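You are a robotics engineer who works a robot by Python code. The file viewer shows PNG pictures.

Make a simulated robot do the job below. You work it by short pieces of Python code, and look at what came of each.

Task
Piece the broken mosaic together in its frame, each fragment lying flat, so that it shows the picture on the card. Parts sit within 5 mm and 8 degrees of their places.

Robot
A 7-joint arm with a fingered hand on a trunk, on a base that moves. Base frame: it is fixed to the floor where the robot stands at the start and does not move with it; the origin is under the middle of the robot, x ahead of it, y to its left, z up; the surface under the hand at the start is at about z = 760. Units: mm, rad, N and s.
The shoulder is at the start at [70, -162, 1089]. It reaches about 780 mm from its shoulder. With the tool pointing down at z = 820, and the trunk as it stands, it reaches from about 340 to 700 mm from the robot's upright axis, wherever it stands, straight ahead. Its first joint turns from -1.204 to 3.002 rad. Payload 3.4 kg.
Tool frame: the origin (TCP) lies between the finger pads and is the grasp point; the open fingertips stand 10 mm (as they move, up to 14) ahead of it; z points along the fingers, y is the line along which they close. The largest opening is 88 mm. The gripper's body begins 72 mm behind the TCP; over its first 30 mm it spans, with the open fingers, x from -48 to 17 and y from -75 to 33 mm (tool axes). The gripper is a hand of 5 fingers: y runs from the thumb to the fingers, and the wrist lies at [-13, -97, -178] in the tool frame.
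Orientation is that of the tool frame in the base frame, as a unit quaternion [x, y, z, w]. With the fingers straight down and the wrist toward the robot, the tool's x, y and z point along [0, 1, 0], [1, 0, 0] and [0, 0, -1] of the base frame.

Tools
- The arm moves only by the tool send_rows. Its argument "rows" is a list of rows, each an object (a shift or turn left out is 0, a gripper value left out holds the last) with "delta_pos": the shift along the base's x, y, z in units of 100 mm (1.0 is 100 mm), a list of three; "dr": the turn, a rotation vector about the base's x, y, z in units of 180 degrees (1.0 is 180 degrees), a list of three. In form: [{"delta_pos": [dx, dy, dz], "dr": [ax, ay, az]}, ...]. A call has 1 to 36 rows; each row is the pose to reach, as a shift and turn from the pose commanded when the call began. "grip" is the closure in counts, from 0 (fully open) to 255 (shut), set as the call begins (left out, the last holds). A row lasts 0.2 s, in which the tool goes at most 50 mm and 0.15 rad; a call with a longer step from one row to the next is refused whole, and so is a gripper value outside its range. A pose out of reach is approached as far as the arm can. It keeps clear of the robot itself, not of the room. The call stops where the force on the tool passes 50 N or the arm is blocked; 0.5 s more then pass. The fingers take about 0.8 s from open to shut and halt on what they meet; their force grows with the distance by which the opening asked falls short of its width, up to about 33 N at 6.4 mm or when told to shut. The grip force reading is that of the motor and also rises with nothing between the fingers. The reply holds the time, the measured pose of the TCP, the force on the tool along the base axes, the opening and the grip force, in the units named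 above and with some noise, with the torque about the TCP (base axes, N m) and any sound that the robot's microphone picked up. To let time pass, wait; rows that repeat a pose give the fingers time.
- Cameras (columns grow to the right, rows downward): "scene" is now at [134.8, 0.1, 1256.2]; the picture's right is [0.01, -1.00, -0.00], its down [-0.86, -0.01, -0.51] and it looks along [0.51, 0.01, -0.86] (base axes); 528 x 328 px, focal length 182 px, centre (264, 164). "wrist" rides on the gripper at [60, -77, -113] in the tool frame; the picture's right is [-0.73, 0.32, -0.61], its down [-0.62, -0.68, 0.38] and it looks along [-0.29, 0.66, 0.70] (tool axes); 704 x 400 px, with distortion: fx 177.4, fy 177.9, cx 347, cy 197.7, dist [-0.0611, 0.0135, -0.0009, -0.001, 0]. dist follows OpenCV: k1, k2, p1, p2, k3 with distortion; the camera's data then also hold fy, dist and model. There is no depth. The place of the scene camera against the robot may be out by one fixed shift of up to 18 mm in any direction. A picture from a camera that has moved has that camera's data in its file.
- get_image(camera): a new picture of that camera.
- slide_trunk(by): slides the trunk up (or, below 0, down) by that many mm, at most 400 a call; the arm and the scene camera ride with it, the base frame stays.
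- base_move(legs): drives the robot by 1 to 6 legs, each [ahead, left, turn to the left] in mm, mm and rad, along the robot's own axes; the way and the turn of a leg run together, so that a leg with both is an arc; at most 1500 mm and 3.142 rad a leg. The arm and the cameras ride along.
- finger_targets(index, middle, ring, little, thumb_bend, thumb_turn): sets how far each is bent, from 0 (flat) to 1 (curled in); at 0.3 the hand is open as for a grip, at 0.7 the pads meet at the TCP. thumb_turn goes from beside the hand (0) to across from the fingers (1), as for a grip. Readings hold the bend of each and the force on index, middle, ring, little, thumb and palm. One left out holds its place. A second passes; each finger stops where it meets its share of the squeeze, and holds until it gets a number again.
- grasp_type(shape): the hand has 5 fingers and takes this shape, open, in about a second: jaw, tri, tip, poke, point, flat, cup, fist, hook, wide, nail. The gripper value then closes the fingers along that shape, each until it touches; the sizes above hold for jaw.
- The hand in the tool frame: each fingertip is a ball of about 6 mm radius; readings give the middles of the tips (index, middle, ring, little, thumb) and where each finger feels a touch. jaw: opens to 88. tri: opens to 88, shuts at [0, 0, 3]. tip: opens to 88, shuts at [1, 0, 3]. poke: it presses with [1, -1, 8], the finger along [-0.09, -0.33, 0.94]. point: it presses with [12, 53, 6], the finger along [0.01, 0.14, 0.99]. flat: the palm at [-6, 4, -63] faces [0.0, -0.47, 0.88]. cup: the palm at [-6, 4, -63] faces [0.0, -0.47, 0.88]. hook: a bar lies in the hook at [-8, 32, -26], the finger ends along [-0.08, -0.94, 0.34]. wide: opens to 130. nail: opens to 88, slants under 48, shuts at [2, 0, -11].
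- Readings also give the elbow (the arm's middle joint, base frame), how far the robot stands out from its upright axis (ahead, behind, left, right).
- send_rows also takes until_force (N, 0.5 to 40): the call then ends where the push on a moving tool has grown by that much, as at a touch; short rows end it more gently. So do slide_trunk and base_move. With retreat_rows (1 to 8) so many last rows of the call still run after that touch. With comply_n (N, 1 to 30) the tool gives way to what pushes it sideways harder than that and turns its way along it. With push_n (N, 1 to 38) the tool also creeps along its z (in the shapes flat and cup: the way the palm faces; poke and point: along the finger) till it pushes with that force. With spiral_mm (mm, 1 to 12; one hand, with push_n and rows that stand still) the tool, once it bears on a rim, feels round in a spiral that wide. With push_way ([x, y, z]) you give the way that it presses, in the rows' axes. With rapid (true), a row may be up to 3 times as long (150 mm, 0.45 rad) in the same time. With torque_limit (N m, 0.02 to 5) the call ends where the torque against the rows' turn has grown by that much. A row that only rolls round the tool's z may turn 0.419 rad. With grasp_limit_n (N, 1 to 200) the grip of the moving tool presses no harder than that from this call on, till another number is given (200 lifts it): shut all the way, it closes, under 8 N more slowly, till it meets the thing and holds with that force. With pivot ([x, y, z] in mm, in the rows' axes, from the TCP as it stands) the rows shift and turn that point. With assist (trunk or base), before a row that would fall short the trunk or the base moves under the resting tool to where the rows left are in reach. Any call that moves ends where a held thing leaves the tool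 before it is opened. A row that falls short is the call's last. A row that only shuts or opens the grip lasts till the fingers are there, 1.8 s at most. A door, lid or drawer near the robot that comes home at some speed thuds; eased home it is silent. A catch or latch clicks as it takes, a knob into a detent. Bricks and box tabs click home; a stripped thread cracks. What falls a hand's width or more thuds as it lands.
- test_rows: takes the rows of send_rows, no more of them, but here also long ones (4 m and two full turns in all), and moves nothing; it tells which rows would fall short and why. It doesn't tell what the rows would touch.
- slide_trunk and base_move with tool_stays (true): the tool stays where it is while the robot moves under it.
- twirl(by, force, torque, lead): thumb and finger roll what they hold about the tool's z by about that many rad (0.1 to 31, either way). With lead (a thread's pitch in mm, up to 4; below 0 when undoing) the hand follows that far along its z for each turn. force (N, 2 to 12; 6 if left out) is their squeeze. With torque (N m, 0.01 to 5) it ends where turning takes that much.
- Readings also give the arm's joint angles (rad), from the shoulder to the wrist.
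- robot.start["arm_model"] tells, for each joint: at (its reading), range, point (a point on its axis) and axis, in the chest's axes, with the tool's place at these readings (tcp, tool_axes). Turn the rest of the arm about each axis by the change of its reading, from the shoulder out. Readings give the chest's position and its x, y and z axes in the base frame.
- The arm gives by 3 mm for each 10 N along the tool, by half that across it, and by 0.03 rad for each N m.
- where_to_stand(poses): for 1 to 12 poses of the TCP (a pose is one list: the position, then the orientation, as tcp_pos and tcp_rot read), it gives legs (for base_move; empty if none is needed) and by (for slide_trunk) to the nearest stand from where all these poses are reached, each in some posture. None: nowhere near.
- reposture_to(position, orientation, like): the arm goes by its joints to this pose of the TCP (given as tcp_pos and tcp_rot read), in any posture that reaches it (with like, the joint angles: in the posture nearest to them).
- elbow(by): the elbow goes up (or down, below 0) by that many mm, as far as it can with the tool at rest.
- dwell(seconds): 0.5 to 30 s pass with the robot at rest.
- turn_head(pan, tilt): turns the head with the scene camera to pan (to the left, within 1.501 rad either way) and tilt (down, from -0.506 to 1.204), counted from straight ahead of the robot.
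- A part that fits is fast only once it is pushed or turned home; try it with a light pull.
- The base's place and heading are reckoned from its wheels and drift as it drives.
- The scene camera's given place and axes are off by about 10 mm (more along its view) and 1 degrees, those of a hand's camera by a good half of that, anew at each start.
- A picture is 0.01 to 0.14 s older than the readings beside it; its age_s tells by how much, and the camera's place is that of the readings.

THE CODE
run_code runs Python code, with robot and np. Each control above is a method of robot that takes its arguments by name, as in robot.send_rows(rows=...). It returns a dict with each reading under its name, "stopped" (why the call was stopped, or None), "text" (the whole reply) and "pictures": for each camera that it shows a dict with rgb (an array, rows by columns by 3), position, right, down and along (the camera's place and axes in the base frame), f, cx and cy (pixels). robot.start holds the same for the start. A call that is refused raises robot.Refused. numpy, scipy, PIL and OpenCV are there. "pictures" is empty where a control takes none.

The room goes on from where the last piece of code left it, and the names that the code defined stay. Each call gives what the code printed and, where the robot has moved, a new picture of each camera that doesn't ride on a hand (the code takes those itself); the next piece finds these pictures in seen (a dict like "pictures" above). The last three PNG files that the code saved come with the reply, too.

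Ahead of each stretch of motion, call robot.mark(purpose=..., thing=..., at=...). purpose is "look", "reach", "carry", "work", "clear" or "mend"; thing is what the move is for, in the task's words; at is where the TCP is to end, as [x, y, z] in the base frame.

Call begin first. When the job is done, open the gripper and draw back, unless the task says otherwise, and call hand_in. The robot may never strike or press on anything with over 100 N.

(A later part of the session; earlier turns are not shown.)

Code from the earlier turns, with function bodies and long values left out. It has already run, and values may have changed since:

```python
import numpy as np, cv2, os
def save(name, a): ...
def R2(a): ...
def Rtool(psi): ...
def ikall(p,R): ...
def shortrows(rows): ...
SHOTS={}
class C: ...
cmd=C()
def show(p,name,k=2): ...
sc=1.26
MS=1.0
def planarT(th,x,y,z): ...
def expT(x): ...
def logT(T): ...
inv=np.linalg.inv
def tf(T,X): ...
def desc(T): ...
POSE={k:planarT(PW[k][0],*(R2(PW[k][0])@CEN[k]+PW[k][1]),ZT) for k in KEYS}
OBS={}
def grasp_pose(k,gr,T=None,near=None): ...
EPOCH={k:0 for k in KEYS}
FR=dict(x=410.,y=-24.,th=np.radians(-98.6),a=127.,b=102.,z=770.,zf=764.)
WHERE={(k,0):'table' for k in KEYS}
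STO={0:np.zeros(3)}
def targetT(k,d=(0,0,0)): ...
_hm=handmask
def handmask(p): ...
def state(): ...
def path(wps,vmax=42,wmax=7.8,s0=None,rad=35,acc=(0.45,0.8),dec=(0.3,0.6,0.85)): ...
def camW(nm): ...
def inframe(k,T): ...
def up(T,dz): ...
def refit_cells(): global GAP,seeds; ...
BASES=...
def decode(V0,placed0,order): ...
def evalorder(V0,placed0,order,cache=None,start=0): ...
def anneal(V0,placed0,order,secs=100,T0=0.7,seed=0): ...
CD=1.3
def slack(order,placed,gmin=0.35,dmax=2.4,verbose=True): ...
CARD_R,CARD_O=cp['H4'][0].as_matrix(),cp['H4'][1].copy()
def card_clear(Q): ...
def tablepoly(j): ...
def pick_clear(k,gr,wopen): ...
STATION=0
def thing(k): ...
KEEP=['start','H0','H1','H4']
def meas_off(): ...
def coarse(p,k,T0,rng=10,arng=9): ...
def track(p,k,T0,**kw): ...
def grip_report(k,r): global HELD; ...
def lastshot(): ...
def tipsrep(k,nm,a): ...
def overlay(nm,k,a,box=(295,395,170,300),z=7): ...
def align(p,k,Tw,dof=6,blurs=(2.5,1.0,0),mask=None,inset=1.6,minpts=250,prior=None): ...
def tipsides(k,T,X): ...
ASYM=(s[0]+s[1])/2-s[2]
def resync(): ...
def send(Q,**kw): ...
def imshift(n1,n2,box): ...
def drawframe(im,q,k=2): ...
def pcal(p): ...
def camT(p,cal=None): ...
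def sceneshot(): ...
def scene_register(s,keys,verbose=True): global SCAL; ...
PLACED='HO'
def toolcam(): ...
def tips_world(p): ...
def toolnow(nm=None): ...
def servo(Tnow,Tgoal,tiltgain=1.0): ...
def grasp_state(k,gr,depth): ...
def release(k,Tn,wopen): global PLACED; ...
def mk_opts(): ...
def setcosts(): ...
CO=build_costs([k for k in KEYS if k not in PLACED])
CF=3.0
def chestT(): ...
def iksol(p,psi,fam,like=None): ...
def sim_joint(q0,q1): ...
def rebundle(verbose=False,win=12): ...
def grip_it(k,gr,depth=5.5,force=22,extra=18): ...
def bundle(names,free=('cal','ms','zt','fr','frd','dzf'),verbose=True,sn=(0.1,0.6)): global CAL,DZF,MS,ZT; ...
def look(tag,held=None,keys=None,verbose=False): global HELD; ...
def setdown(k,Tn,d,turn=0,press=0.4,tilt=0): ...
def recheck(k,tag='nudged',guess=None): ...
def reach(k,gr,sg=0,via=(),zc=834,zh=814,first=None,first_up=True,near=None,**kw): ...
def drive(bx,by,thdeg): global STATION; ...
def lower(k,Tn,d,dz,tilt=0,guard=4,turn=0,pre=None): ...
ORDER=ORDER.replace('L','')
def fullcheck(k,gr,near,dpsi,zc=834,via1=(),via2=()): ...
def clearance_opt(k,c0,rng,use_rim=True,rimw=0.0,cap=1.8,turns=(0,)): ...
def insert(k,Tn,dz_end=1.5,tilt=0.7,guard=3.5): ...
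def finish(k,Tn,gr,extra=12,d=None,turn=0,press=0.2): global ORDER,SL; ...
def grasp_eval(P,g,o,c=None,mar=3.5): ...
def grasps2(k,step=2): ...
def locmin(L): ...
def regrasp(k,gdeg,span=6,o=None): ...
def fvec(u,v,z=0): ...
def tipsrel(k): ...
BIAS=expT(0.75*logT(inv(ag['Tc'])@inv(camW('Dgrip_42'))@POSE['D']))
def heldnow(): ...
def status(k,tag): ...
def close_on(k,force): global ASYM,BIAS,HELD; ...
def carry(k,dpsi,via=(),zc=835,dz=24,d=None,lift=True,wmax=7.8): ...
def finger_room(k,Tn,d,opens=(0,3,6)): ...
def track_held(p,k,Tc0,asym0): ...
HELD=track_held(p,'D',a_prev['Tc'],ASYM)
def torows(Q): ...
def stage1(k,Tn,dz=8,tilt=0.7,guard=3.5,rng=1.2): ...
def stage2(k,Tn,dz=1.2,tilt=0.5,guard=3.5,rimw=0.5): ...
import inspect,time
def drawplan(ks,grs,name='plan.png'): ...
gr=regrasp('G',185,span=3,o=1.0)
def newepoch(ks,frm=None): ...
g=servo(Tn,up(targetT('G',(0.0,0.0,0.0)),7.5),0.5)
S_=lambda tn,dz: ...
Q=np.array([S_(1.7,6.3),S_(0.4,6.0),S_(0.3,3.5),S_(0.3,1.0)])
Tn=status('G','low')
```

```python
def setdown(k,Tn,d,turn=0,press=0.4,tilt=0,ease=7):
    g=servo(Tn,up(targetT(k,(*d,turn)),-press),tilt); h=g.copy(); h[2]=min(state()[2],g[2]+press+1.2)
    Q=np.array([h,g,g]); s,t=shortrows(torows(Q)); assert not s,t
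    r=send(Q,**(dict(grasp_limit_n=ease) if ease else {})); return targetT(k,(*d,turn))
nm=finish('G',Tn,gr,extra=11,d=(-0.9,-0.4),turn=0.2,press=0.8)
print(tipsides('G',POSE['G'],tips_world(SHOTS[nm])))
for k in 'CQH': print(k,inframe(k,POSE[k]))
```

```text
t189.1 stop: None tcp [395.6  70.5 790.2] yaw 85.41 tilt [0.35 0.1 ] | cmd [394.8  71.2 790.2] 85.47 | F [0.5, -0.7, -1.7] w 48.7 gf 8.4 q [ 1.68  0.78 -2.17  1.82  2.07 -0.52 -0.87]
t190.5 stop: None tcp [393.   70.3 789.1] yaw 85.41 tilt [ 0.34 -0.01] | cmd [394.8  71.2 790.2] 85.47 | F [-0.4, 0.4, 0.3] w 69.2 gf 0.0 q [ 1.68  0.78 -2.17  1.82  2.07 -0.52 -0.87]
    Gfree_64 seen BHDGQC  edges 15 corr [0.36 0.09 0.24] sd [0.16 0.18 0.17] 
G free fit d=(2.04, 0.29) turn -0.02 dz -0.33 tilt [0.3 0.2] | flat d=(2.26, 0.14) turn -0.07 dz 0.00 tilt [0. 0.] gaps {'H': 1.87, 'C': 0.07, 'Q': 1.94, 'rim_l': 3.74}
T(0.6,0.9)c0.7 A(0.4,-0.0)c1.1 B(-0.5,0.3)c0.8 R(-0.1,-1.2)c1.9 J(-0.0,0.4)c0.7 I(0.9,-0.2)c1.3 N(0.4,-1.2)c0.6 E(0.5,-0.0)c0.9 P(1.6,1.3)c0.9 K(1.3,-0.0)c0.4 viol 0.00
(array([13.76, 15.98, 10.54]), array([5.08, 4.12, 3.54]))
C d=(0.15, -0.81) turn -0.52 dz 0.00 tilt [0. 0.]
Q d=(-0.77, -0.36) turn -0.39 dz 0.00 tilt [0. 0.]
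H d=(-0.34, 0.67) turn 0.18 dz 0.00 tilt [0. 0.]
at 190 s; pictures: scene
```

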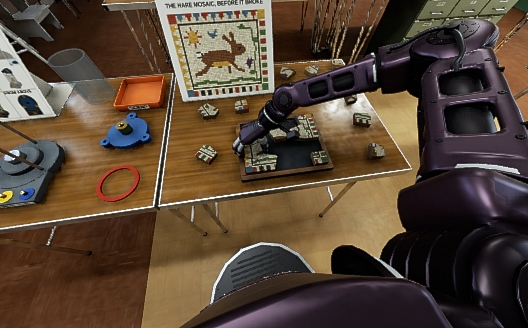

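```python
print(SHOTS[nm]['read']['fingertips'])
g=state()+fvec(-8.0,-1.4,0.3); h=state()+fvec(-4.6,-0.8,0.3)
robot.mark(purpose='work',thing=thing('G'),at=[float(v) for v in g[:3]])
send(np.array([h,g]),until_force=4)
nm=recheck('G',guess=targetT('G',(-0.6,-0.3,0)))
print(tipsides('G',POSE['G'],tips_world(SHOTS[nm])))
SL=slack(ORDER,PLACED)
```

```text
[[6.6, 39.9, 3.8], [-7.7, 41.0, 2.9], [-21.2, -4.7, -47.6], [-30.9, -6.1, -53.9], [-0.6, -40.6, 2.4]]
t191.2 stop: None tcp [394.3  78.5 789.9] yaw 85.41 tilt [ 0.34 -0.01] | cmd [394.6  79.3 790.5] 85.47 | F [0.7, 0.6, -0.5] w 68.7 gf 0.1 q [ 1.69  0.76 -2.17  1.83  2.06 -0.51 -0.84]
    Gnudged_65 seen BHGQC  edges 14 corr [ 0.03 -0.76  0.83] sd [0.18 0.18 0.18] 
G free fit d=(-0.91, -0.13) turn -0.51 dz -0.29 tilt [0.2 0.3] | flat d=(-0.72, -0.26) turn -0.56 dz 0.00 tilt [0. 0.] gaps {'H': 1.28, 'C': 1.71, 'Q': 0.78, 'rim_l': 0.6}
(array([17.7 , 19.05,  7.12]), array([4.28, 3.21, 2.13]))
T(-0.0,0.7)c1.3 A(0.4,-0.0)c1.0 B(-0.4,0.3)c0.8 R(-0.1,-1.2)c1.9 J(-0.1,0.2)c0.8 I(-0.0,-0.0)c1.3 N(-0.0,-1.0)c0.6 E(-0.0,-0.0)c1.2 P(-1.0,0.0)c1.4 K(-0.0,-0.0)c1.3 viol 0.00
at 191 s; pictures: scene
```

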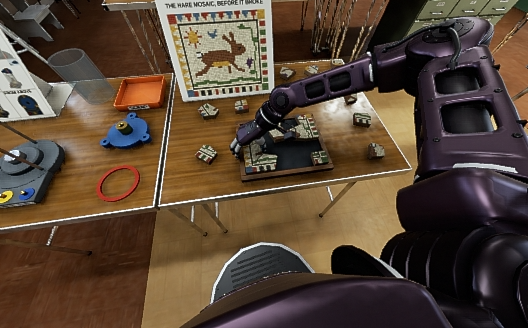

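```python
import types
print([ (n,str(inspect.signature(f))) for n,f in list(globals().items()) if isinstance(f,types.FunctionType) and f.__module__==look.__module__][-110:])
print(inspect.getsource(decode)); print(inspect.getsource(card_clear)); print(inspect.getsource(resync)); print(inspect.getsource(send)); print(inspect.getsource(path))
gr=regrasp('T',268); print(grasp_pose('T',gr,near=55),grasp_pose('T',gr,targetT('T'),170))
```

```text
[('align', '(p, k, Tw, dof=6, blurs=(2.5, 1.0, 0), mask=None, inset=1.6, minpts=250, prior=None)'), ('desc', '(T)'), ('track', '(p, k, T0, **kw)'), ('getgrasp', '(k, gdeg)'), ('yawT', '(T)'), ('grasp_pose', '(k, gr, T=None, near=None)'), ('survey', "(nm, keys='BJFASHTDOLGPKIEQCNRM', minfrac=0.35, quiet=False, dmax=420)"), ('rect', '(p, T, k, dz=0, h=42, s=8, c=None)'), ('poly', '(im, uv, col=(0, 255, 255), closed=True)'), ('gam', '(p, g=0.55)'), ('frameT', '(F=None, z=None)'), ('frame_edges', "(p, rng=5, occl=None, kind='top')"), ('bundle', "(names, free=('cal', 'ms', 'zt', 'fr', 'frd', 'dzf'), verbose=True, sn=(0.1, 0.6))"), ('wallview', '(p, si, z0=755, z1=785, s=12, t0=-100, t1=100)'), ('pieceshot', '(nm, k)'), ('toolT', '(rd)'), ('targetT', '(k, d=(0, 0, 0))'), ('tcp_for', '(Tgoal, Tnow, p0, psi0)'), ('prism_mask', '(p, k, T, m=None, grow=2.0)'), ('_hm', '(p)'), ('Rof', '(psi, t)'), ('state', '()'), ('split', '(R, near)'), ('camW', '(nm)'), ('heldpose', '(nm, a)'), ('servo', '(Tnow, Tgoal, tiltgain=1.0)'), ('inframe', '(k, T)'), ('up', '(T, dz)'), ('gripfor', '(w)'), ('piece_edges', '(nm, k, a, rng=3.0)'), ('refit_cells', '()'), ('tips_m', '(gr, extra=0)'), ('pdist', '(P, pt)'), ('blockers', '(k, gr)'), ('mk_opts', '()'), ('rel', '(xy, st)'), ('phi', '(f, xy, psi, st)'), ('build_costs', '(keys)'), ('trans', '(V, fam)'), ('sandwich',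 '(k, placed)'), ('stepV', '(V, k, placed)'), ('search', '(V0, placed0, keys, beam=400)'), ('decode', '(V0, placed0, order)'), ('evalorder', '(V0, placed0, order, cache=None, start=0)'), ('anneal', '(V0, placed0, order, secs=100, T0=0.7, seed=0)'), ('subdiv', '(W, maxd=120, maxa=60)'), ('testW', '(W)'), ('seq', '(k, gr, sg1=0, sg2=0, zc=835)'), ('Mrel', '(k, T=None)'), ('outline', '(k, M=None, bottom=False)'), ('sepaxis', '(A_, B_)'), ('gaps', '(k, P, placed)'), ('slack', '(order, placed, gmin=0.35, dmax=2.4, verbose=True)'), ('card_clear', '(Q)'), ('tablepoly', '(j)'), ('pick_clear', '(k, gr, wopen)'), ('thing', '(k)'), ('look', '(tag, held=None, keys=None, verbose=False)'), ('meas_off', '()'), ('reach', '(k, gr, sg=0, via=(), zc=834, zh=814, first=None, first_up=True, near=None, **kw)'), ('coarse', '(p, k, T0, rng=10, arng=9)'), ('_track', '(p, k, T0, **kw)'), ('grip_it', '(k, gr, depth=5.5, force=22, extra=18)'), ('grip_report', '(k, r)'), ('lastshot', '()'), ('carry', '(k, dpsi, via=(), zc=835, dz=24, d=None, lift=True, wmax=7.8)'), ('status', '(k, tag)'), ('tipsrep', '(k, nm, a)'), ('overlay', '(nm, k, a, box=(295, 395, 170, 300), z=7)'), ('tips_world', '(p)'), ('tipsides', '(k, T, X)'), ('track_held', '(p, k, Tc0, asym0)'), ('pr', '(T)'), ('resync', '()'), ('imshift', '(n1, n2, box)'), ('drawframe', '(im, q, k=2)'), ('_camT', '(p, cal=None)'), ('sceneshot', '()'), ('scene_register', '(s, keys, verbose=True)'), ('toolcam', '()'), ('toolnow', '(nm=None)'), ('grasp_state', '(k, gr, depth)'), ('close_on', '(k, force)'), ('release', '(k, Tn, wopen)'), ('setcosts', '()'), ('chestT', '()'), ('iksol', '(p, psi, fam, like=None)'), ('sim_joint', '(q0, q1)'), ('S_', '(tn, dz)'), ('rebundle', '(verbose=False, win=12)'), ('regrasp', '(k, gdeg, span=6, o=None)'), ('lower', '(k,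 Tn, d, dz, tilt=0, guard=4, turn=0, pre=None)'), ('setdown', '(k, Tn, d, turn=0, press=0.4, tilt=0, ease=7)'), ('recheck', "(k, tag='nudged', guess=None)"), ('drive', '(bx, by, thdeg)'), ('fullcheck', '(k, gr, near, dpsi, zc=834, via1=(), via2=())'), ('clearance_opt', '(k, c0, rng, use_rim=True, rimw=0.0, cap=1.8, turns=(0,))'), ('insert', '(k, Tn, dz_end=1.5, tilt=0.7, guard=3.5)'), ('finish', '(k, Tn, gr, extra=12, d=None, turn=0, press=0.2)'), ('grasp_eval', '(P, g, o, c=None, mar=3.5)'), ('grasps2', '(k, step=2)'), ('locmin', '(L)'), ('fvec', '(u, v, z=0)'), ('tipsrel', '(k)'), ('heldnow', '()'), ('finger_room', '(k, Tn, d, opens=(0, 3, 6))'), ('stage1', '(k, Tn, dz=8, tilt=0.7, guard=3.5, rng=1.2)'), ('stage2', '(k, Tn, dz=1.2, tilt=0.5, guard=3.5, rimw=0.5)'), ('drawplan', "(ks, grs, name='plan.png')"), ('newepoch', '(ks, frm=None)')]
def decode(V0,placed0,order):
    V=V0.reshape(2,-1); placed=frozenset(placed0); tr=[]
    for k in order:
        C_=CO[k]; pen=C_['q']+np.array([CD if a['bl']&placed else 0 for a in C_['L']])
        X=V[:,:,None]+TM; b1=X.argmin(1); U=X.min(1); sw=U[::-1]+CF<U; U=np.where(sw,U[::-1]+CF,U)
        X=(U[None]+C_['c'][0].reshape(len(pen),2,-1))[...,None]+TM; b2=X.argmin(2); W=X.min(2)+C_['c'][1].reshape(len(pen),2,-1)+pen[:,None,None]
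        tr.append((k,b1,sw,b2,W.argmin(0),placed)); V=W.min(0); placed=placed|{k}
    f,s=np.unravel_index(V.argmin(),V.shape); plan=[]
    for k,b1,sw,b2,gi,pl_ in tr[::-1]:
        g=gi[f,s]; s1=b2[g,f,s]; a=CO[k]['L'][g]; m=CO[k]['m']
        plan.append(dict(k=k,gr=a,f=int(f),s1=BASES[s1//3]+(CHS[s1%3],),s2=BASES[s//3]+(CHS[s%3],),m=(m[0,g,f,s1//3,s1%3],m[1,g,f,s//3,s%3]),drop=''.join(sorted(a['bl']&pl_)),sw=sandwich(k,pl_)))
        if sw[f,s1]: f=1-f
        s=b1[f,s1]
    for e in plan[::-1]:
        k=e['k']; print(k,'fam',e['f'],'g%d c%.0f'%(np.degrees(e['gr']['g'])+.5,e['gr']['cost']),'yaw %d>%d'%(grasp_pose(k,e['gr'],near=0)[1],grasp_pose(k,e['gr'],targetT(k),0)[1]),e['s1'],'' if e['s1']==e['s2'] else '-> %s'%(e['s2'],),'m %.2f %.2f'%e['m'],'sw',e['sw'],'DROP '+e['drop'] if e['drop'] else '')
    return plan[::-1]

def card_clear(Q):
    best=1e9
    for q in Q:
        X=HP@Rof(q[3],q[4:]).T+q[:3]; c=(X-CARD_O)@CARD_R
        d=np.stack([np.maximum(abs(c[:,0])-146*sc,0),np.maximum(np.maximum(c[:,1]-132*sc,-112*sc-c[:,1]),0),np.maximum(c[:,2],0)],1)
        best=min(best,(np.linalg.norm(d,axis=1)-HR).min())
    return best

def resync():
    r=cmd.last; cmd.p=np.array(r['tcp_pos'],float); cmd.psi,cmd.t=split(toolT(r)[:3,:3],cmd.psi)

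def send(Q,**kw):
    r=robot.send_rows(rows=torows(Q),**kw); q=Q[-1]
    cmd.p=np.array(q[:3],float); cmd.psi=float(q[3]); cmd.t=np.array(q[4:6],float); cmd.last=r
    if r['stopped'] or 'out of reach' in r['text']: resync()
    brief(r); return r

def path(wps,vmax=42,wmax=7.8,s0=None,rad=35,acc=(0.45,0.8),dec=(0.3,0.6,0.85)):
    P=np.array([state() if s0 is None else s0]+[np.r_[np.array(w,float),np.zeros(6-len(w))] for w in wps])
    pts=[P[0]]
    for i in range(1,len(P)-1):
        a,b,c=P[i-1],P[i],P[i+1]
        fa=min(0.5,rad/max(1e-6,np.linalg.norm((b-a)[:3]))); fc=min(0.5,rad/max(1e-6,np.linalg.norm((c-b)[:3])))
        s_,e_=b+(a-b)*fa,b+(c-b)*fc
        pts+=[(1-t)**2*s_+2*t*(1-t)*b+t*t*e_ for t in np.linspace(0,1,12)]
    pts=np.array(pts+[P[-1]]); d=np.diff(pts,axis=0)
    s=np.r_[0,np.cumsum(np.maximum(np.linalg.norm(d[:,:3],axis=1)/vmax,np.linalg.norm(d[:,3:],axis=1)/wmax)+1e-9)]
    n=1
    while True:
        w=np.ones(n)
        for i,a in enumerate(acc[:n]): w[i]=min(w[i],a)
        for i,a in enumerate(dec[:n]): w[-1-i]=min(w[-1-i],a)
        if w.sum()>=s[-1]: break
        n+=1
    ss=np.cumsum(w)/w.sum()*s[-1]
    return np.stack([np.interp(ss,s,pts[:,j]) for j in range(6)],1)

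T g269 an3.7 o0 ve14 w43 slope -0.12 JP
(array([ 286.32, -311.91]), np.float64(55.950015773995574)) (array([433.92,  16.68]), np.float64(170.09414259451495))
at 191 s; pictures: none, as the robot has not moved
```

```python
print(len(BASES),sorted(set(b[0] for b in BASES)),sorted(set(b[1] for b in BASES)),sorted(set(b[2] for b in BASES)),list(CO.keys()),CD,CF)
V0=np.full((2,len(BASES),3),1e3); V0[1,BASES.index((-50,160,0)),1]=0
plan=decode(V0,PLACED,ORDER)
```

```text
152 [-150, -100, -50, 0, 45] [-200, -150, -100, -50, 0, 80, 160, 240] [-10, 0, 20, 40] ['B', 'J', 'F', 'A', 'S', 'T', 'D', 'L', 'G', 'P', 'K', 'I', 'E', 'Q', 'C', 'N', 'R', 'M'] 1.3 3.0
T fam 1 g267 c3 yaw 53>168 (-50, 160, 0, 1089) -> (45, 240, 40, 1089) m 0.39 0.28 sw 1 
A fam 1 g99 c14 yaw 115>0 (45, 240, 40, 1089)  m 0.24 0.26 sw 2 DROP FO
B fam 1 g174 c6 yaw -99>75 (45, 240, 40, 1089) -> (45, -100, 20, 1089) m 0.20 0.63 sw 1 
R fam 1 g276 c6 yaw 154>177 (45, -100, 20, 1089)  m 0.28 0.33 sw 0 
J fam 1 g93 c6 yaw -65>-5 (45, -100, 20, 1089)  m 0.17 0.16 sw 2 DROP T
I fam 1 g174 c11 yaw -50>75 (45, -100, 20, 1089) -> (45, -100, 20, 1170) m 0.19 0.12 sw 1 
N fam 1 g270 c1 yaw -93>171 (45, -100, 20, 1170)  m 0.13 0.48 sw 1 
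E fam 1 g270 c1 yaw 42>171 (45, -100, 20, 1170)  m 0.38 0.38 sw 2 DROP LM
P fam 1 g81 c8 yaw 70>-17 (45, -100, 20, 1000)  m 0.45 0.15 sw 1 DROP CT
K fam 1 g273 c3 yaw -23>174 (45, -100, 20, 1000)  m 0.37 0.25 sw 2 DROP DN
at 191 s; pictures: none, as the robot has not moved
```

```python
print(evalorder(V0,PLACED,list(ORDER))[0])
res=[anneal(V0,PLACED,ORDER,secs=25,seed=s) for s in range(3)]; print(res)
plan=decode(V0,PLACED,min(res)[1])
```

```text
18.545753330364825
[(18.545753330364825, 'TABRJINEPK'), (18.545753330364825, 'TABRJINEPK'), (18.545753330364825, 'TABRJINEPK')]
T fam 1 g267 c3 yaw 53>168 (-50, 160, 0, 1089) -> (45, 240, 40, 1089) m 0.39 0.28 sw 1 
A fam 1 g99 c14 yaw 115>0 (45, 240, 40, 1089)  m 0.24 0.26 sw 2 DROP FO
B fam 1 g174 c6 yaw -99>75 (45, 240, 40, 1089) -> (45, -100, 20, 1089) m 0.20 0.63 sw 1 
R fam 1 g276 c6 yaw 154>177 (45, -100, 20, 1089)  m 0.28 0.33 sw 0 
J fam 1 g93 c6 yaw -65>-5 (45, -100, 20, 1089)  m 0.17 0.16 sw 2 DROP T
I fam 1 g174 c11 yaw -50>75 (45, -100, 20, 1089) -> (45, -100, 20, 1170) m 0.19 0.12 sw 1 
N fam 1 g270 c1 yaw -93>171 (45, -100, 20, 1170)  m 0.13 0.48 sw 1 
E fam 1 g270 c1 yaw 42>171 (45, -100, 20, 1170)  m 0.38 0.38 sw 2 DROP LM
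P fam 1 g81 c8 yaw 70>-17 (45, -100, 20, 1000)  m 0.45 0.15 sw 1 DROP CT
K fam 1 g273 c3 yaw -23>174 (45, -100, 20, 1000)  m 0.37 0.25 sw 2 DROP DN
at 191 s; pictures: none, as the robot has not moved
```

```python
gr=regrasp('T',268)
f=state()+fvec(2.5,0.4,3)
nm,o=reach('T',gr,near=55,first=tuple(f[:4]))
print(pick_clear('T',gr,gr['w']+18))
show(SHOTS[nm],'a.png')
```

```text
T g269 an3.7 o0 ve14 w43 slope -0.12 JP
rows 13 card clearance 260 every row is in reach
t194.9 stop: None tcp [ 286.9 -311.3  813. ] yaw 56.17 tilt [0.25 0.04] | cmd [ 287.  -311.5  814. ] 55.95 | F [-0.1, 0.5, 0.5] w 67.9 gf 0.1 q [ 1.76  1.71 -2.07  1.48  2.25 -1.09 -1.47]
    Thov_66 seen STOLRM  edges 8 corr [-0.05 -0.33 -0.75] sd [0.26 0.29 0.26] DIFFERS ['O [ 1.5  0.7 -0.6  0.3]', 'L [-0.3 -1.4  1.2 -0.8]']
(95.4, 'R')
at 195 s; pictures: scene, a.png
```

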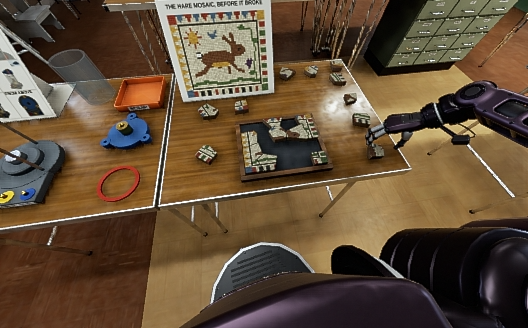

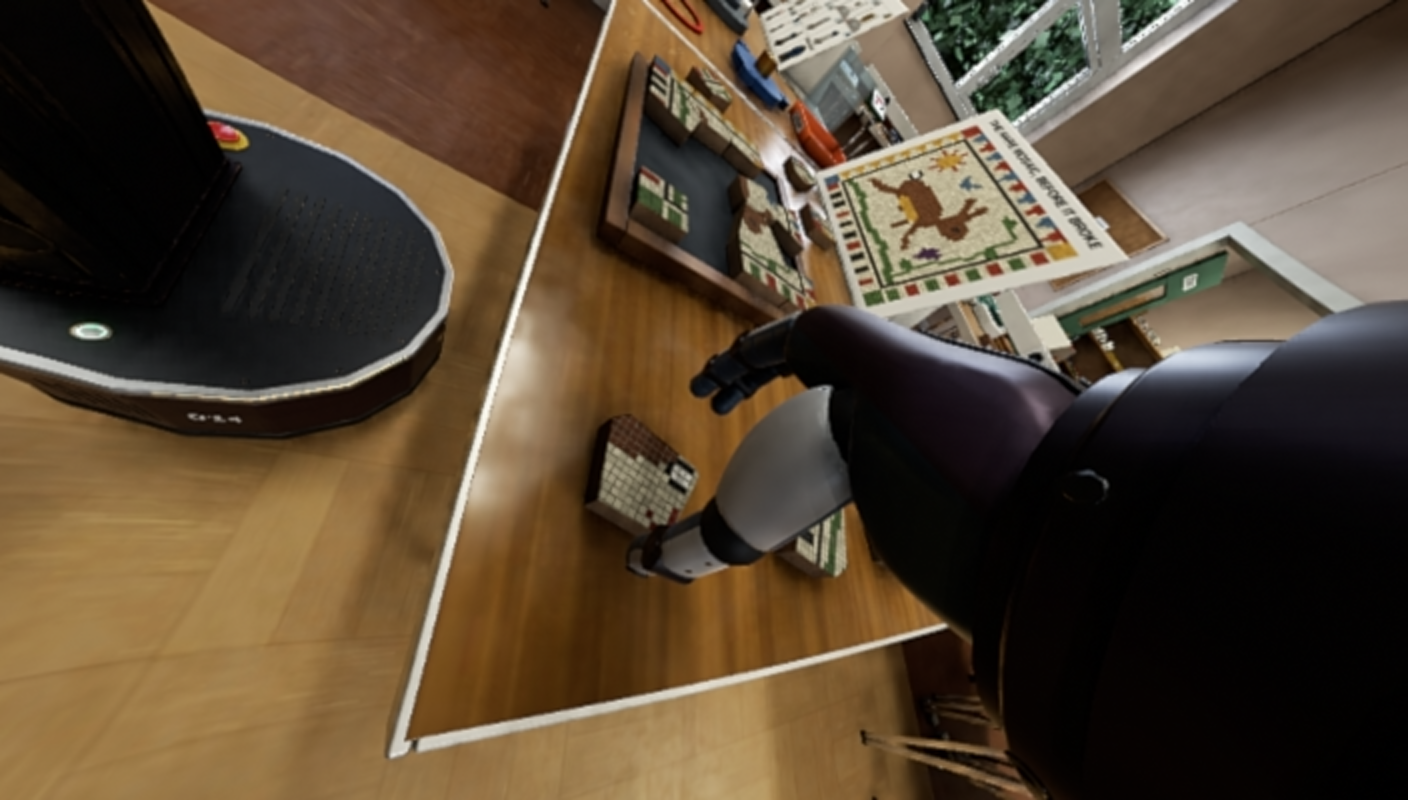

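```python
refit_cells()
gr=regrasp('T',269,span=3)
n2=grip_it('T',gr,depth=6.5,force=22)
```

```text
inset inner/border [0.32 0.4 ] pts {'B': 50, 'J': 16, 'F': 30, 'A': 205, 'S': 59, 'H': 26, 'T': 94, 'D': 227, 'O': 67, 'L': 164, 'G': 100, 'P': 100, 'K': 16, 'I': 6, 'E': 214, 'Q': 80, 'C': 133, 'N': 56, 'R': 10, 'M': 19} max shift 0.1
T g269 an3.7 o0 ve14 w43 slope -0.12 JP
descend by [  0.6  -0.  -38.2  -0.1   0.    0. ] finger clearance (95.4, 'R')
t196.1 stop: None tcp [ 286.3 -311.9  775.1] yaw 55.70 tilt [ 0.22 -0.07] | cmd [ 287.6 -311.5  775.8] 55.8 | F [-0.5, 0.2, -0.4] w 61.5 gf 0.1 q [ 1.7   1.65 -2.18  1.43  2.38 -0.97 -1.6 ]
t198.1 stop: None tcp [ 287.9 -312.2  773.6] yaw 55.70 tilt [ 0.22 -0.07] | cmd [ 287.6 -311.5  775.8] 55.8 | F [-0.3, 0.2, 0.1] w 33.4 gf 22.2 q [ 1.7   1.65 -2.18  1.43  2.38 -0.97 -1.61]
    Tgrip_67 seen SOLM rej T(0.43,f0.35) edges 4 corr [-0.04  0.32 -0.94] sd [0.3  0.34 0.37] DIFFERS ['O [ 1.8 -1.1  0.5 -0.4]', 'M [ 0.5 -2.8  1.  -1.1]']
Traceback (most recent call last):
  File "code127", line 3, in <module>
    n2=grip_it('T',gr,depth=6.5,force=22)
  File "code68", line 15, in grip_it
    send(Q,grip=gripfor(gr['w']+extra)); return close_on(k,force)
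                                                ~~~~~~~~^^^^^^^^^
  File "code96", line 16, in close_on
    a=dict(o[k]); Tcon=inv(camW(n2))@POSE[k]; BIAS=expT(0.75*logT(inv(a['Tc'])@Tcon)); HELD=a
           ~^^^
KeyError: 'T'
at 198 s; pictures: scene
```

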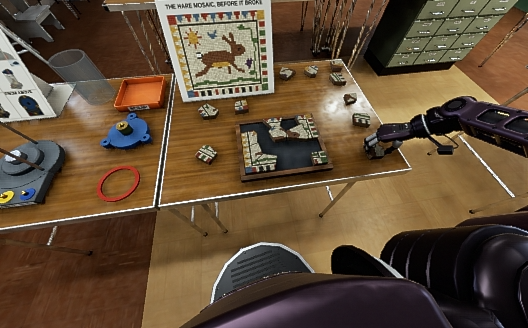

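```python
nm=lastshot(); p=SHOTS[nm]
a0=dict(Tc=inv(camW(nm))@POSE['T'],ms=MS)
save('a.png',overlay(nm,'T',a0,box=(270,410,160,300),z=7))
print(p['read']['fingertips'],p['read']['finger forces'])
```

```text
[[7.3, 24.4, 3.3], [-8.3, 23.4, 2.8], [-21.9, -6.0, -51.1], [-29.5, -7.0, -55.9], [-0.6, -25.8, 1.5]] [9.7, 10.3, 0.1, 0.1, 20.0, 0.0]
at 198 s; pictures: a.png
```

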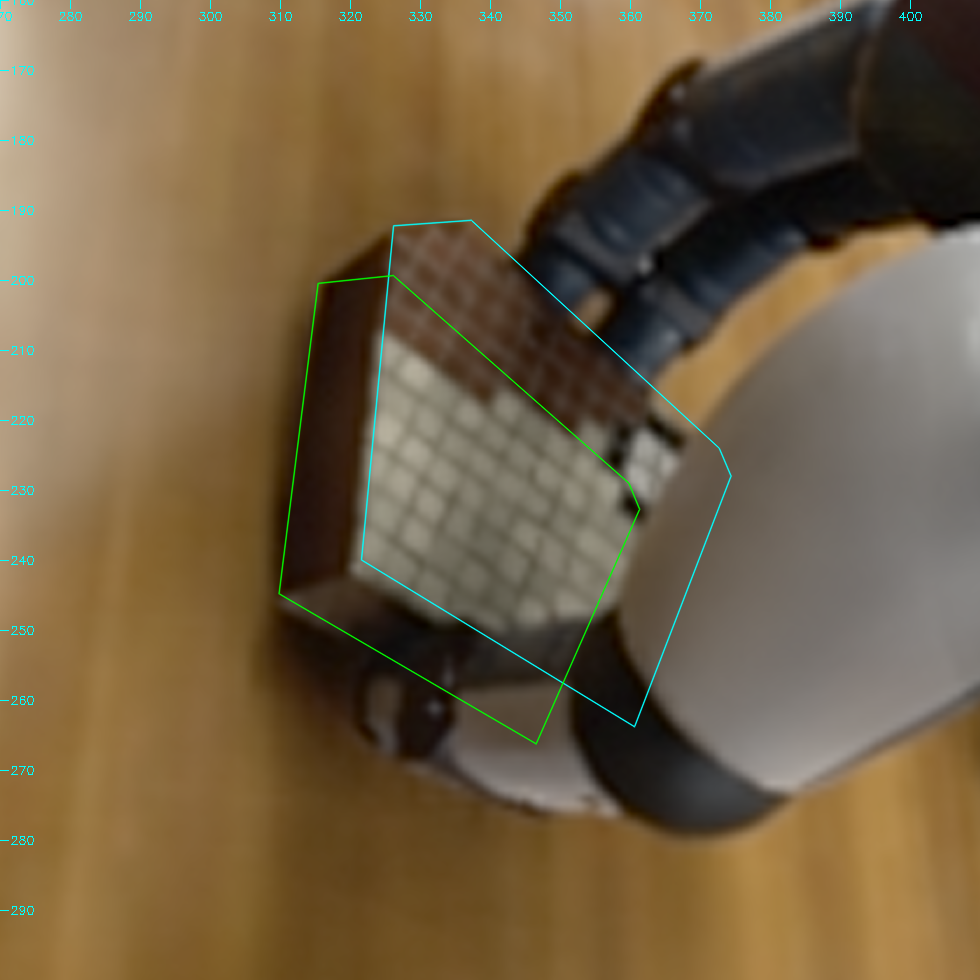

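```python
mk=handmask(p); res=[]
for dx in (-2,0,2):
  for dy in (-2,0,2):
    a=align(p,'T',POSE['T']@planarT(0,dx,dy,0),3,(1.2,0),mask=mk)
    if a: res.append(a); print(dx,dy,'%.3f f%.2f'%(a['ncc'],a['frac']),logT(inv(POSE['T'])@a['T']).round(2))
a=max(res,key=lambda a:a['ncc']); a6=align(p,'T',a['T'],6,(0,),mask=mk); print(a6['ncc'],logT(inv(POSE['T'])@a6['T']).round(2))
save('a.png',overlay(nm,'T',a6,box=(270,410,160,300),z=7))
```

```text
-2 -2 0.950 f0.53 [ 0.    0.   -0.51  0.23  0.5   0.  ]
-2 0 0.948 f0.53 [ 0.    0.   -0.54  0.22  0.5   0.  ]
-2 2 0.948 f0.53 [ 0.    0.   -0.54  0.23  0.5   0.  ]
0 -2 0.949 f0.53 [ 0.    0.   -0.53  0.23  0.5   0.  ]
0 0 0.949 f0.53 [ 0.    0.   -0.5   0.23  0.5   0.  ]
0 2 0.949 f0.53 [ 0.    0.   -0.44  0.23  0.5   0.  ]
2 -2 0.950 f0.53 [ 0.    0.   -0.55  0.23  0.5   0.  ]
2 0 0.950 f0.53 [ 0.    0.   -0.53  0.23  0.51  0.  ]
2 2 0.950 f0.53 [ 0.    0.   -0.49  0.23  0.5   0.  ]
0.9553504950831079 [-0.4  -2.36  0.64  0.44  0.72  0.26]
at 198 s; pictures: a.png
```

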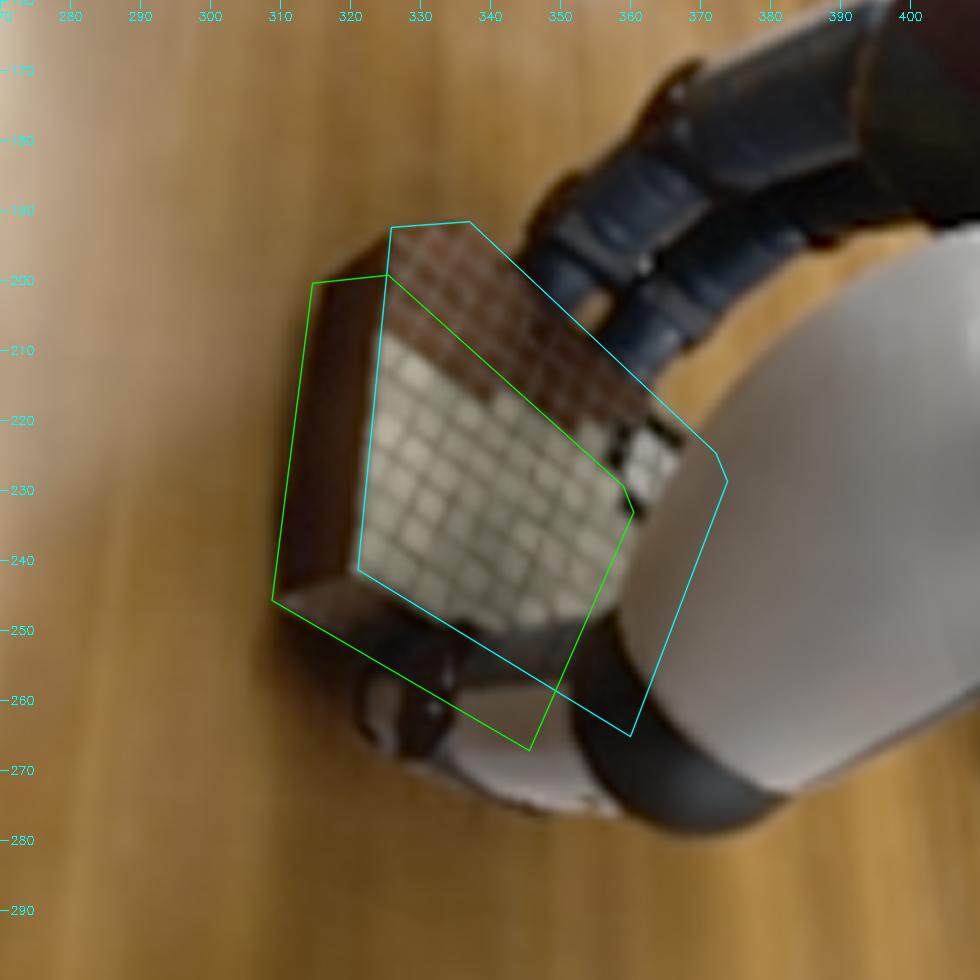

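```python
_track_old=track
def track(p,k,T0,**kw):
    a=_track_old(p,k,T0,**kw)
    if a is None or a['ncc']<0.92:
        c=align(p,k,T0,3,(1.2,0),**kw); c=c and align(p,k,c['T'],6,(0,),**kw)
        if c and (a is None or c['ncc']>a['ncc']): a=c
    return a
_th_old=track_held
def track_held(p,k,Tc0,asym0):
    X=tips_world(p); T0=camT(p)@Tc0
    def prior(T):
        s,d=tipsides(k,T,X); return np.array([((s[0]+s[1])/2-s[2]-asym0)/1.2])
    b=align(p,k,T0,3,(1,0),mask=_hm(p)); b=b and align(p,k,b['T'],6,(0,),mask=_hm(p),prior=prior)
    if b and b['ncc']>0.945 and np.abs(logT(inv(T0)@b['T'])).max()<3: return b
    a=_th_old(p,k,Tc0,asym0)
    return b if b and (a is None or b['ncc']>a['ncc']) else a
def after_close(k,n2):
    global HELD,ASYM,BIAS
    p=SHOTS[n2]; a=dict(OBS[(n2,k,EPOCH[k])]); Tcon=inv(camW(n2))@POSE[k]; BIAS=expT(0.75*logT(inv(a['Tc'])@Tcon)); HELD=a
    s,d=tipsides(k,camT(p)@a['Tc'],tips_world(p)); ASYM=(s[0]+s[1])/2-s[2]; s,d=tipsides(k,camT(p)@Tcon,tips_world(p))
    print('in tool',desc(toolcam()@Tcon),'side',s.round(1),'depth',d.round(1),'bias',logT(BIAS).round(2))
OBS[(nm,'T',EPOCH['T'])]=a6; rebundle(False); after_close('T',nm)
print(cmd.last['robot x, y, heading'],cmd.last['stands out'])
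print(CARD_O,CARD_R,sc)
```

```text
in tool th -1.42 xyz [-1.43 -0.47 -3.14] tilt [-0.2  0.1] side [3.9 3.6 3.5] depth [6.4 5.9 4.7] bias [ 0.34  1.71 -0.34 -0.36 -0.42 -0.59]
[-51.8, 158.1, -0.004] [390.0, 261.0, 261.0, 616.0]
[758.06  77.84 885.37] [[-0.16  0.49 -0.86]
 [-0.99 -0.08  0.14]
 [ 0.    0.87  0.5 ]] 1.26
at 198 s; pictures: none, as the robot has not moved
```

```python
C0=chestT(); print(C0.round(2))
def baseT(x,y,h): return planarT(h,x,y,0)
x0,y0,h0=cmd.last['robot x, y, heading']; CB=inv(baseT(x0,y0,h0))@C0
def ikst(p,psi,st,dz=0,fam=1,like=None):
    C=baseT(*st)@CB; C[2,3]+=dz; Ti=inv(C); q,m=ikall(tf(Ti,np.array(p,float)),Ti[:3,:3]@Rtool(np.radians(psi)))
    sel=(q[:,2]<0)&((q[:,5]>0) if fam==0 else (q[:,5]<0)); q,m=q[sel],m[sel]
    if not len(m): return None,-1
    i=m.argmax() if like is None else np.abs(q-like).sum(1).argmin(); return q[i],m[i]
def arc(st0,st1,n=7):
    dth=st1[2]-st0[2]; d=R2(-st0[2])@(np.array(st1[:2])-st0[:2]); V=lambda a:np.array([[np.sin(a),-(1-np.cos(a))],[1-np.cos(a),np.sin(a)]])/a if abs(a)>1e-6 else np.eye(2)
    v=np.linalg.solve(V(dth),d); return [(*(np.array(st0[:2])+R2(st0[2])@V(dth*t)@v*t),st0[2]+dth*t) for t in np.linspace(0,1,n)]
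A_=arc((x0,y0,h0),(45,240,np.radians(40)))
print(np.round(A_,2))
for psi in (90,110,130,150,160,170):
    print(psi,[round(ikst((434,17,835),psi,s)[1],2) for s in A_], ikst((434,17,835),psi,A_[0])[0], ikst((434,17,835),psi,A_[-1])[0])
```

```text
[[   1.     0.    -0.   -48.3]
 [  -0.     1.    -0.   154.1]
 [   0.     0.     1.  1089.8]
 [   0.     0.     0.     1. ]]
[[-51.8  158.1   -0.  ]
 [-32.02 166.69   0.11]
 [-13.38 177.53   0.23]
 [  3.86 190.47   0.35]
 [ 19.48 205.33   0.46]
 [ 33.26 221.92   0.58]
 [ 45.   240.     0.7 ]]
90 [np.float64(0.55), np.float64(0.55), np.float64(0.51), np.float64(0.5), np.float64(0.45), np.float64(0.44), np.float64(0.29)] [ 1.68  0.85 -2.    1.6   2.26 -0.86 -1.18] [ 0.98  2.28 -1.75  2.04  2.56 -0.78 -1.81]
110 [np.float64(0.34), np.float64(0.37), np.float64(0.36), np.float64(0.38), np.float64(0.44), np.float64(0.44), np.float64(0.37)] [ 1.72  0.72 -2.1   1.43  2.47 -1.07 -1.6 ] [ 1.02  2.19 -1.69  1.97  2.44 -1.03 -1.94]
130 [np.float64(0.16), np.float64(0.23), np.float64(0.21), np.float64(0.13), np.float64(0.35), np.float64(0.34), np.float64(0.32)] [ 1.81  0.53 -2.35  1.27  2.7  -1.24 -2.03] [ 0.72  2.11 -1.5   1.93  2.49 -1.1  -2.25]
150 [np.float64(0.02), np.float64(0.08), np.float64(0.1), np.float64(0.05), np.float64(0.28), np.float64(0.29), np.float64(0.3)] [ 1.84  0.36 -2.52  1.16  2.79 -1.4  -2.38] [ 0.32  2.09 -1.23  1.93  2.51 -1.11 -2.53]
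160 [-1, np.float64(0.03), np.float64(0.06), np.float64(0.05), np.float64(0.27), np.float64(0.29), np.float64(0.32)] None [ 0.12  2.11 -1.09  1.94  2.51 -1.1  -2.67]
170 [-1, -1, np.float64(0.02), np.float64(0.06), np.float64(0.27), np.float64(0.31), np.float64(0.27)] None [ 0.1   2.09 -1.03  1.97  2.39 -1.14 -2.69]
at 198 s; pictures: none, as the robot has not moved
```

```python
p1=np.array([280.,-295,836]); rl=inv(baseT(x0,y0,h0))
Qs=[np.r_[tf(baseT(*s)@rl,p1),70+np.degrees(s[2]-h0),0,0] for s in A_]; print(np.round(Qs),'card',card_clear(Qs))
Q=path([(*cmd.p[:2],815,cmd.psi),(*p1,70)],rad=25); s,t=shortrows(torows(Q)); print(len(Q),t); assert not s and card_clear(Qs)>40
robot.mark(purpose='carry',thing=thing('T'),at=[434.,17.,787.])
send(Q)
r=drive(45,240,40); print(r['text'][:600])
nm,o=look('Tdriven',held='T'); KEEP.append(nm); print(STO[STATION]); show(SHOTS[nm],'a.png')
```

```text
[[ 280. -295.  836.   70.    0.    0.]
 [ 350. -245.  836.   77.    0.    0.]
 [ 414. -186.  836.   83.    0.    0.]
 [ 471. -121.  836.   90.    0.    0.]
 [ 520.  -49.  836.   97.    0.    0.]
 [ 560.   27.  836.  104.    0.    0.]
 [ 591.  108.  836.  110.    0.    0.]] card 94.81966705513209
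5 every row is in reach
t199.6 stop: None tcp [ 279.9 -296.   834.5] yaw 69.96 tilt [0.15 0.21] | cmd [ 280. -295.  836.] 70.0 | F [-0.4, -0.5, -1.4] w 32.8 gf 22.5 q [ 1.75  1.69 -1.98  1.5   2.24 -1.27 -1.58]
t202.1 stop: None tcp [594.2 123.7 834.5] yaw 111.79 tilt [-0.04  0.23] | cmd [594.2 123.7 834.5] 111.79 | F [0.0, -0.2, 0.3] w 32.8 gf 22.2 q [ 1.75  1.69 -1.99  1.5   2.24 -1.27 -1.58]
[47.5, 237.2, 0.733] [384.0, 261.0, 261.0, 607.0]
time_s: 202.1
tcp_pos: [594.2, 123.7, 834.5]
tcp_rot: [-0.189, 0.982, 0.002, 0.0]
contact_force: [0.0, -0.2, 0.3]
ft_torque: [0.02, -0.02, 0.0]
width: 32.8
grasp_force: 22.2
shape: tri
bend: [0.54, 0.55, 1.0, 1.0, 0.55, 1.0]
finger forces: [9.7, 10.1, 0.0, 0.1, 19.8, 0.0]
fingertips: [[8.2, 23.3, 2.6], [-8.3, 23.4, 2.8], [-20.4, -5.2, -54.0], [-30.6, -5.9, -58.4], [-0.6, -25.8, 1.5]]
touch: [[7.9, 19.8, 3.7], [-6.9, 20.1, 3.7], -, -, [0.1, -23.5, 2.1]]
joint angles: [1.747, 1.686, -1.986, 1.501, 2.236, -1.274, -1.583]
elbow: [408.4, -71.7, 1074.4]
trunk travel left (down, up): [-576.0, 364.0]

held ncc 0.95 moved [-0.43 -0.39 -0.32 -0.42  0.02 -0.3 ] tips side [3.3 4.1 3. ] depth [6.7 6.4 5. ]
    Tdriven_68 seen BHGEQC  edges 8 corr [ 0.18 -0.12 -0.2 ] sd [0.49 0.56 0.44] DIFFERS ['C [ 0.4  0.1 -1.5 -1.1]']
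[0. 0. 0.]
at 202 s; pictures: scene, a.png
```

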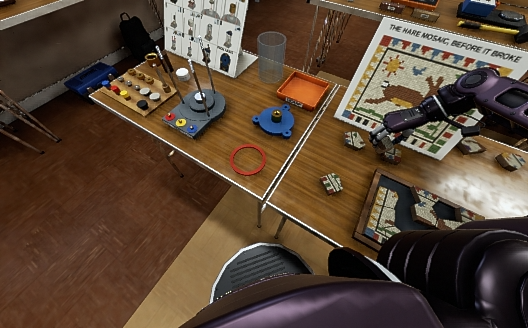

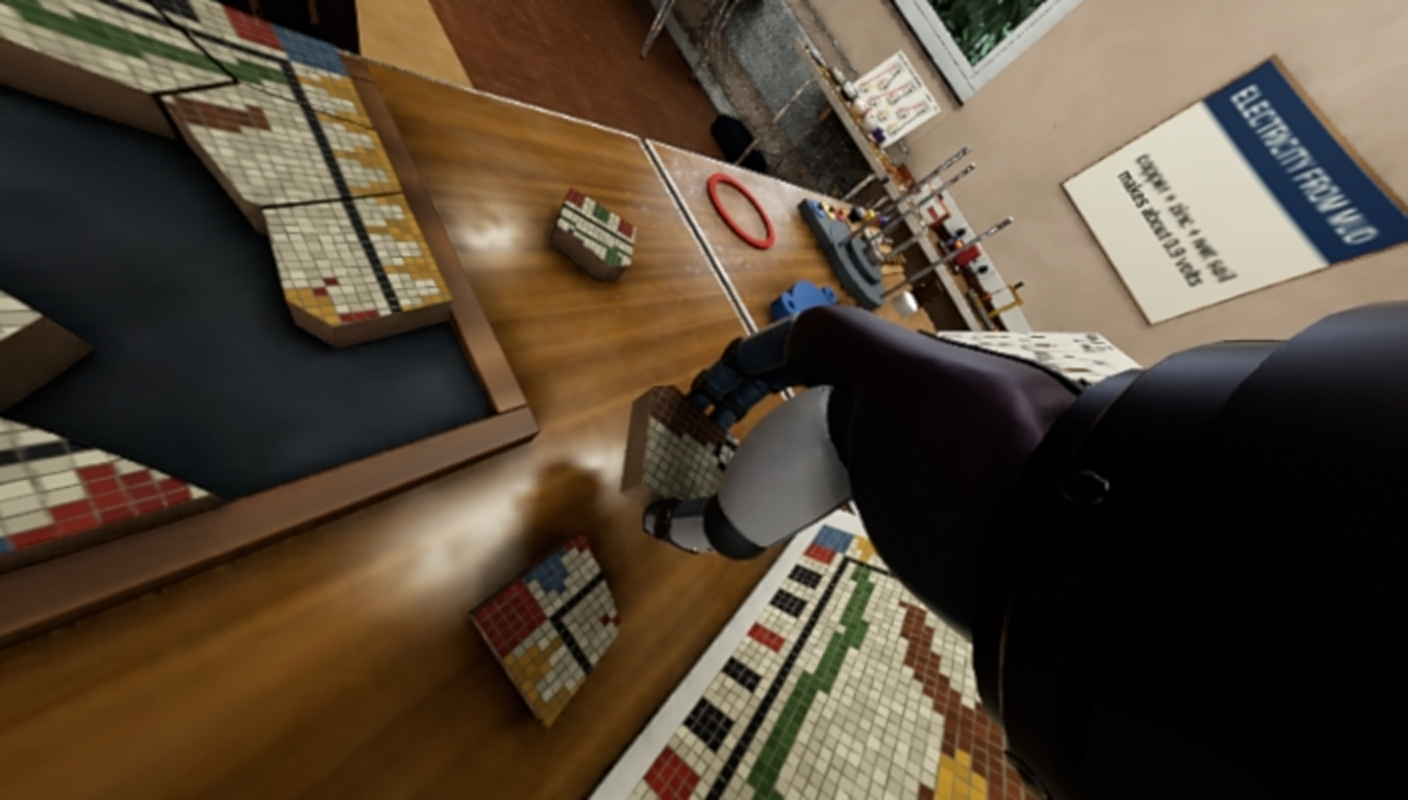

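```python
print(FR,STO,SL['T'])
Tn=carry('T',170-cmd.psi,lift=False,d=(0.1,-1.2))
finger_room('T',Tn,SL['T']['d'])
```

```text
{'x': np.float64(412.69228507183334), 'y': np.float64(-20.964826867734896), 'th': np.float64(-1.7035365547730916), 'a': np.float64(125.66811243322601), 'b': np.float64(100.78775009422286), 'z': np.float64(776.6319305115226), 'zf': 770.0} {0: array([ 2.31,  5.29, -3.54]), 1: array([ 2.24,  4.24, -1.03]), 2: array([0., 0., 0.])} {'d': array([-0.  ,  0.69]), 'di': array([ 0.11, -0.27]), 'c': np.float64(1.267441295939853)}
rows 10 to [438.1  26.1 786.5 171.    0.    0. ] card clearance 98 every row is in reach
t204.5 stop: None tcp [437.1  23.9 810.2] yaw 171.40 tilt [ 0.32 -0.02] | cmd [438.1  26.1 810.5] 171.02 | F [-0.6, -0.1, -0.2] w 32.6 gf 21.9 q [ 0.55  1.96 -1.31  1.95  2.17 -1.27 -2.52]
held ncc 0.95 moved [-0.28 -0.81  0.22  0.85  0.39  0.42] tips side [3.6 3.6 2.7] depth [8.1 7.1 5.4]
    Tover_69 seen FSHDOLECM  edges 31 corr [ 0.13 -0.09  0.64] sd [0.36 0.41 0.32] DIFFERS ['C [-0.9 -0.7 -3.  -2.4]', 'M [ 0.6  0.7 -1.3 -1. ]']
T d=(2.01, -0.72) turn 0.22 dz 24.24 tilt [-1.3  0.1] gaps(bottom) {'H': 3.59, 'D': -0.8, 'G': 2.35} in tool [-0.9 -1.  -3.4]
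tip depth [7.3 6.6 4.8] room [[(26.9, 'D'), (28.3, 'D'), (28.1, 'G')], [(16.0, 'G'), (15.4, 'G'), (14.8, 'G')], [(17.1, 'D'), (17.5, 'D'), (18.4, 'D')]]
at 205 s; pictures: scene
```

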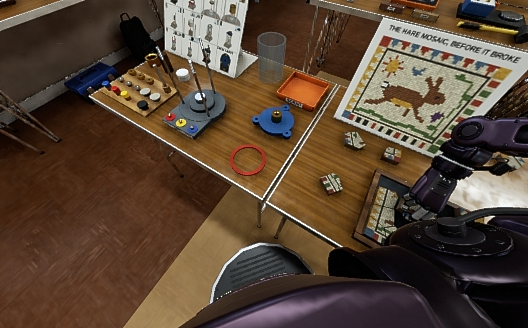

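```python
Tn=insert('T',Tn,dz_end=2.0,tilt=0.5)
```

```text
entry [ 0.16 -0.32] c1.22 rim stage [ 0.16 -0.32] c1.22 turn 0
t206.2 stop: None tcp [436.6  28.3 789. ] yaw 170.76 tilt [-0.05  0.41] | cmd [438.7  28.  788.2] 170.8 | F [-0.3, 0.7, -0.6] w 32.6 gf 22.0 q [ 0.54  1.9  -1.34  1.92  2.16 -1.23 -2.52]
held ncc 0.95 moved [ 0.27  0.61 -0.35  0.05  0.06  0.01] tips side [3.6 3.7 2.6] depth [7.9 7.1 5.4]
    Tlow_70 seen FSHDOLECM  edges 29 corr [-0.03  0.6  -0.39] sd [0.29 0.33 0.26] DIFFERS ['C [-6.2 -1.4 -8.6 -5.7]', 'M [ 0.6  0.6 -1.2 -0.8]']
T d=(-0.64, -0.63) turn -0.51 dz 2.64 tilt [-0.4  0.3] gaps(bottom) {'H': 0.41, 'D': 1.96, 'G': 0.6} in tool [-0.8 -1.1 -3.4]
at 206 s; pictures: scene
```

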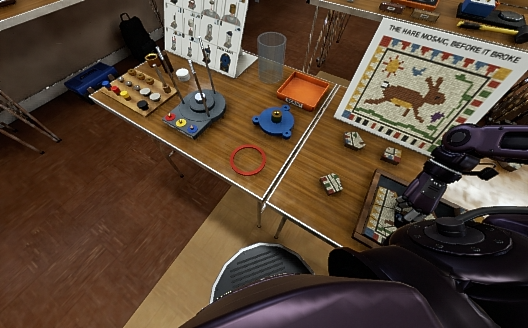

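```python
for n_ in ('Tover_69','Tlow_70'): OBS.pop((n_,'C',EPOCH['C']),None)
rebundle(False); Tn=heldnow(); print(inframe('T',Tn))
setdown.__defaults__=(0,0.4,0,None)
nm=finish('T',Tn,gr,extra=11,d=(0.1,-0.2),turn=0,press=0.8)
print(tipsides('T',POSE['T'],tips_world(SHOTS[nm])))
show(SHOTS[nm],'a.png')
```

```text
d=(-0.63, -0.64) turn -0.51 dz 2.64 tilt [-0.4  0.3]
t207.1 stop: None tcp [437.6  25.3 784.9] yaw 171.40 tilt [0.21 0.63] | cmd [439.   27.2 784.8] 171.31 | F [1.0, 0.4, 2.5] w 32.6 gf 21.7 q [ 0.54  1.9  -1.35  1.91  2.15 -1.22 -2.54]
t208.5 stop: None tcp [436.2  26.9 785.2] yaw 171.49 tilt [0.21 0.63] | cmd [439.   27.2 784.8] 171.31 | F [0.5, 0.2, 0.5] w 56.6 gf 0.0 q [ 0.54  1.89 -1.35  1.91  2.15 -1.22 -2.54]
    Tfree_71 seen FSHTDOLECM  edges 30 corr [0.34 0.74 0.6 ] sd [0.26 0.29 0.23] DIFFERS ['C [-2.  -0.6 -3.7 -2.3]', 'M [ 0.5  0.5 -1.  -0.7]']
T free fit d=(0.41, 0.11) turn 0.32 dz 0.24 tilt [-0.9  0.3] | flat d=(0.27, -0.06) turn 0.16 dz 0.00 tilt [0. 0.] gaps {'H': 1.28, 'D': 1.01, 'G': 1.48}
A(0.4,-0.0)c1.1 B(-0.3,0.3)c0.8 R(0.0,-1.2)c1.9 J(-0.1,-0.0)c0.8 I(-0.0,-0.1)c1.3 N(0.5,-1.2)c0.6 E(-0.0,-0.0)c1.2 P(-0.6,-0.0)c1.1 K(-0.0,-0.0)c1.1 viol 0.00
(array([13.21, 14.4 , 10.19]), array([7.54, 7.05, 6.91]))
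at 208 s; pictures: scene, a.png
```

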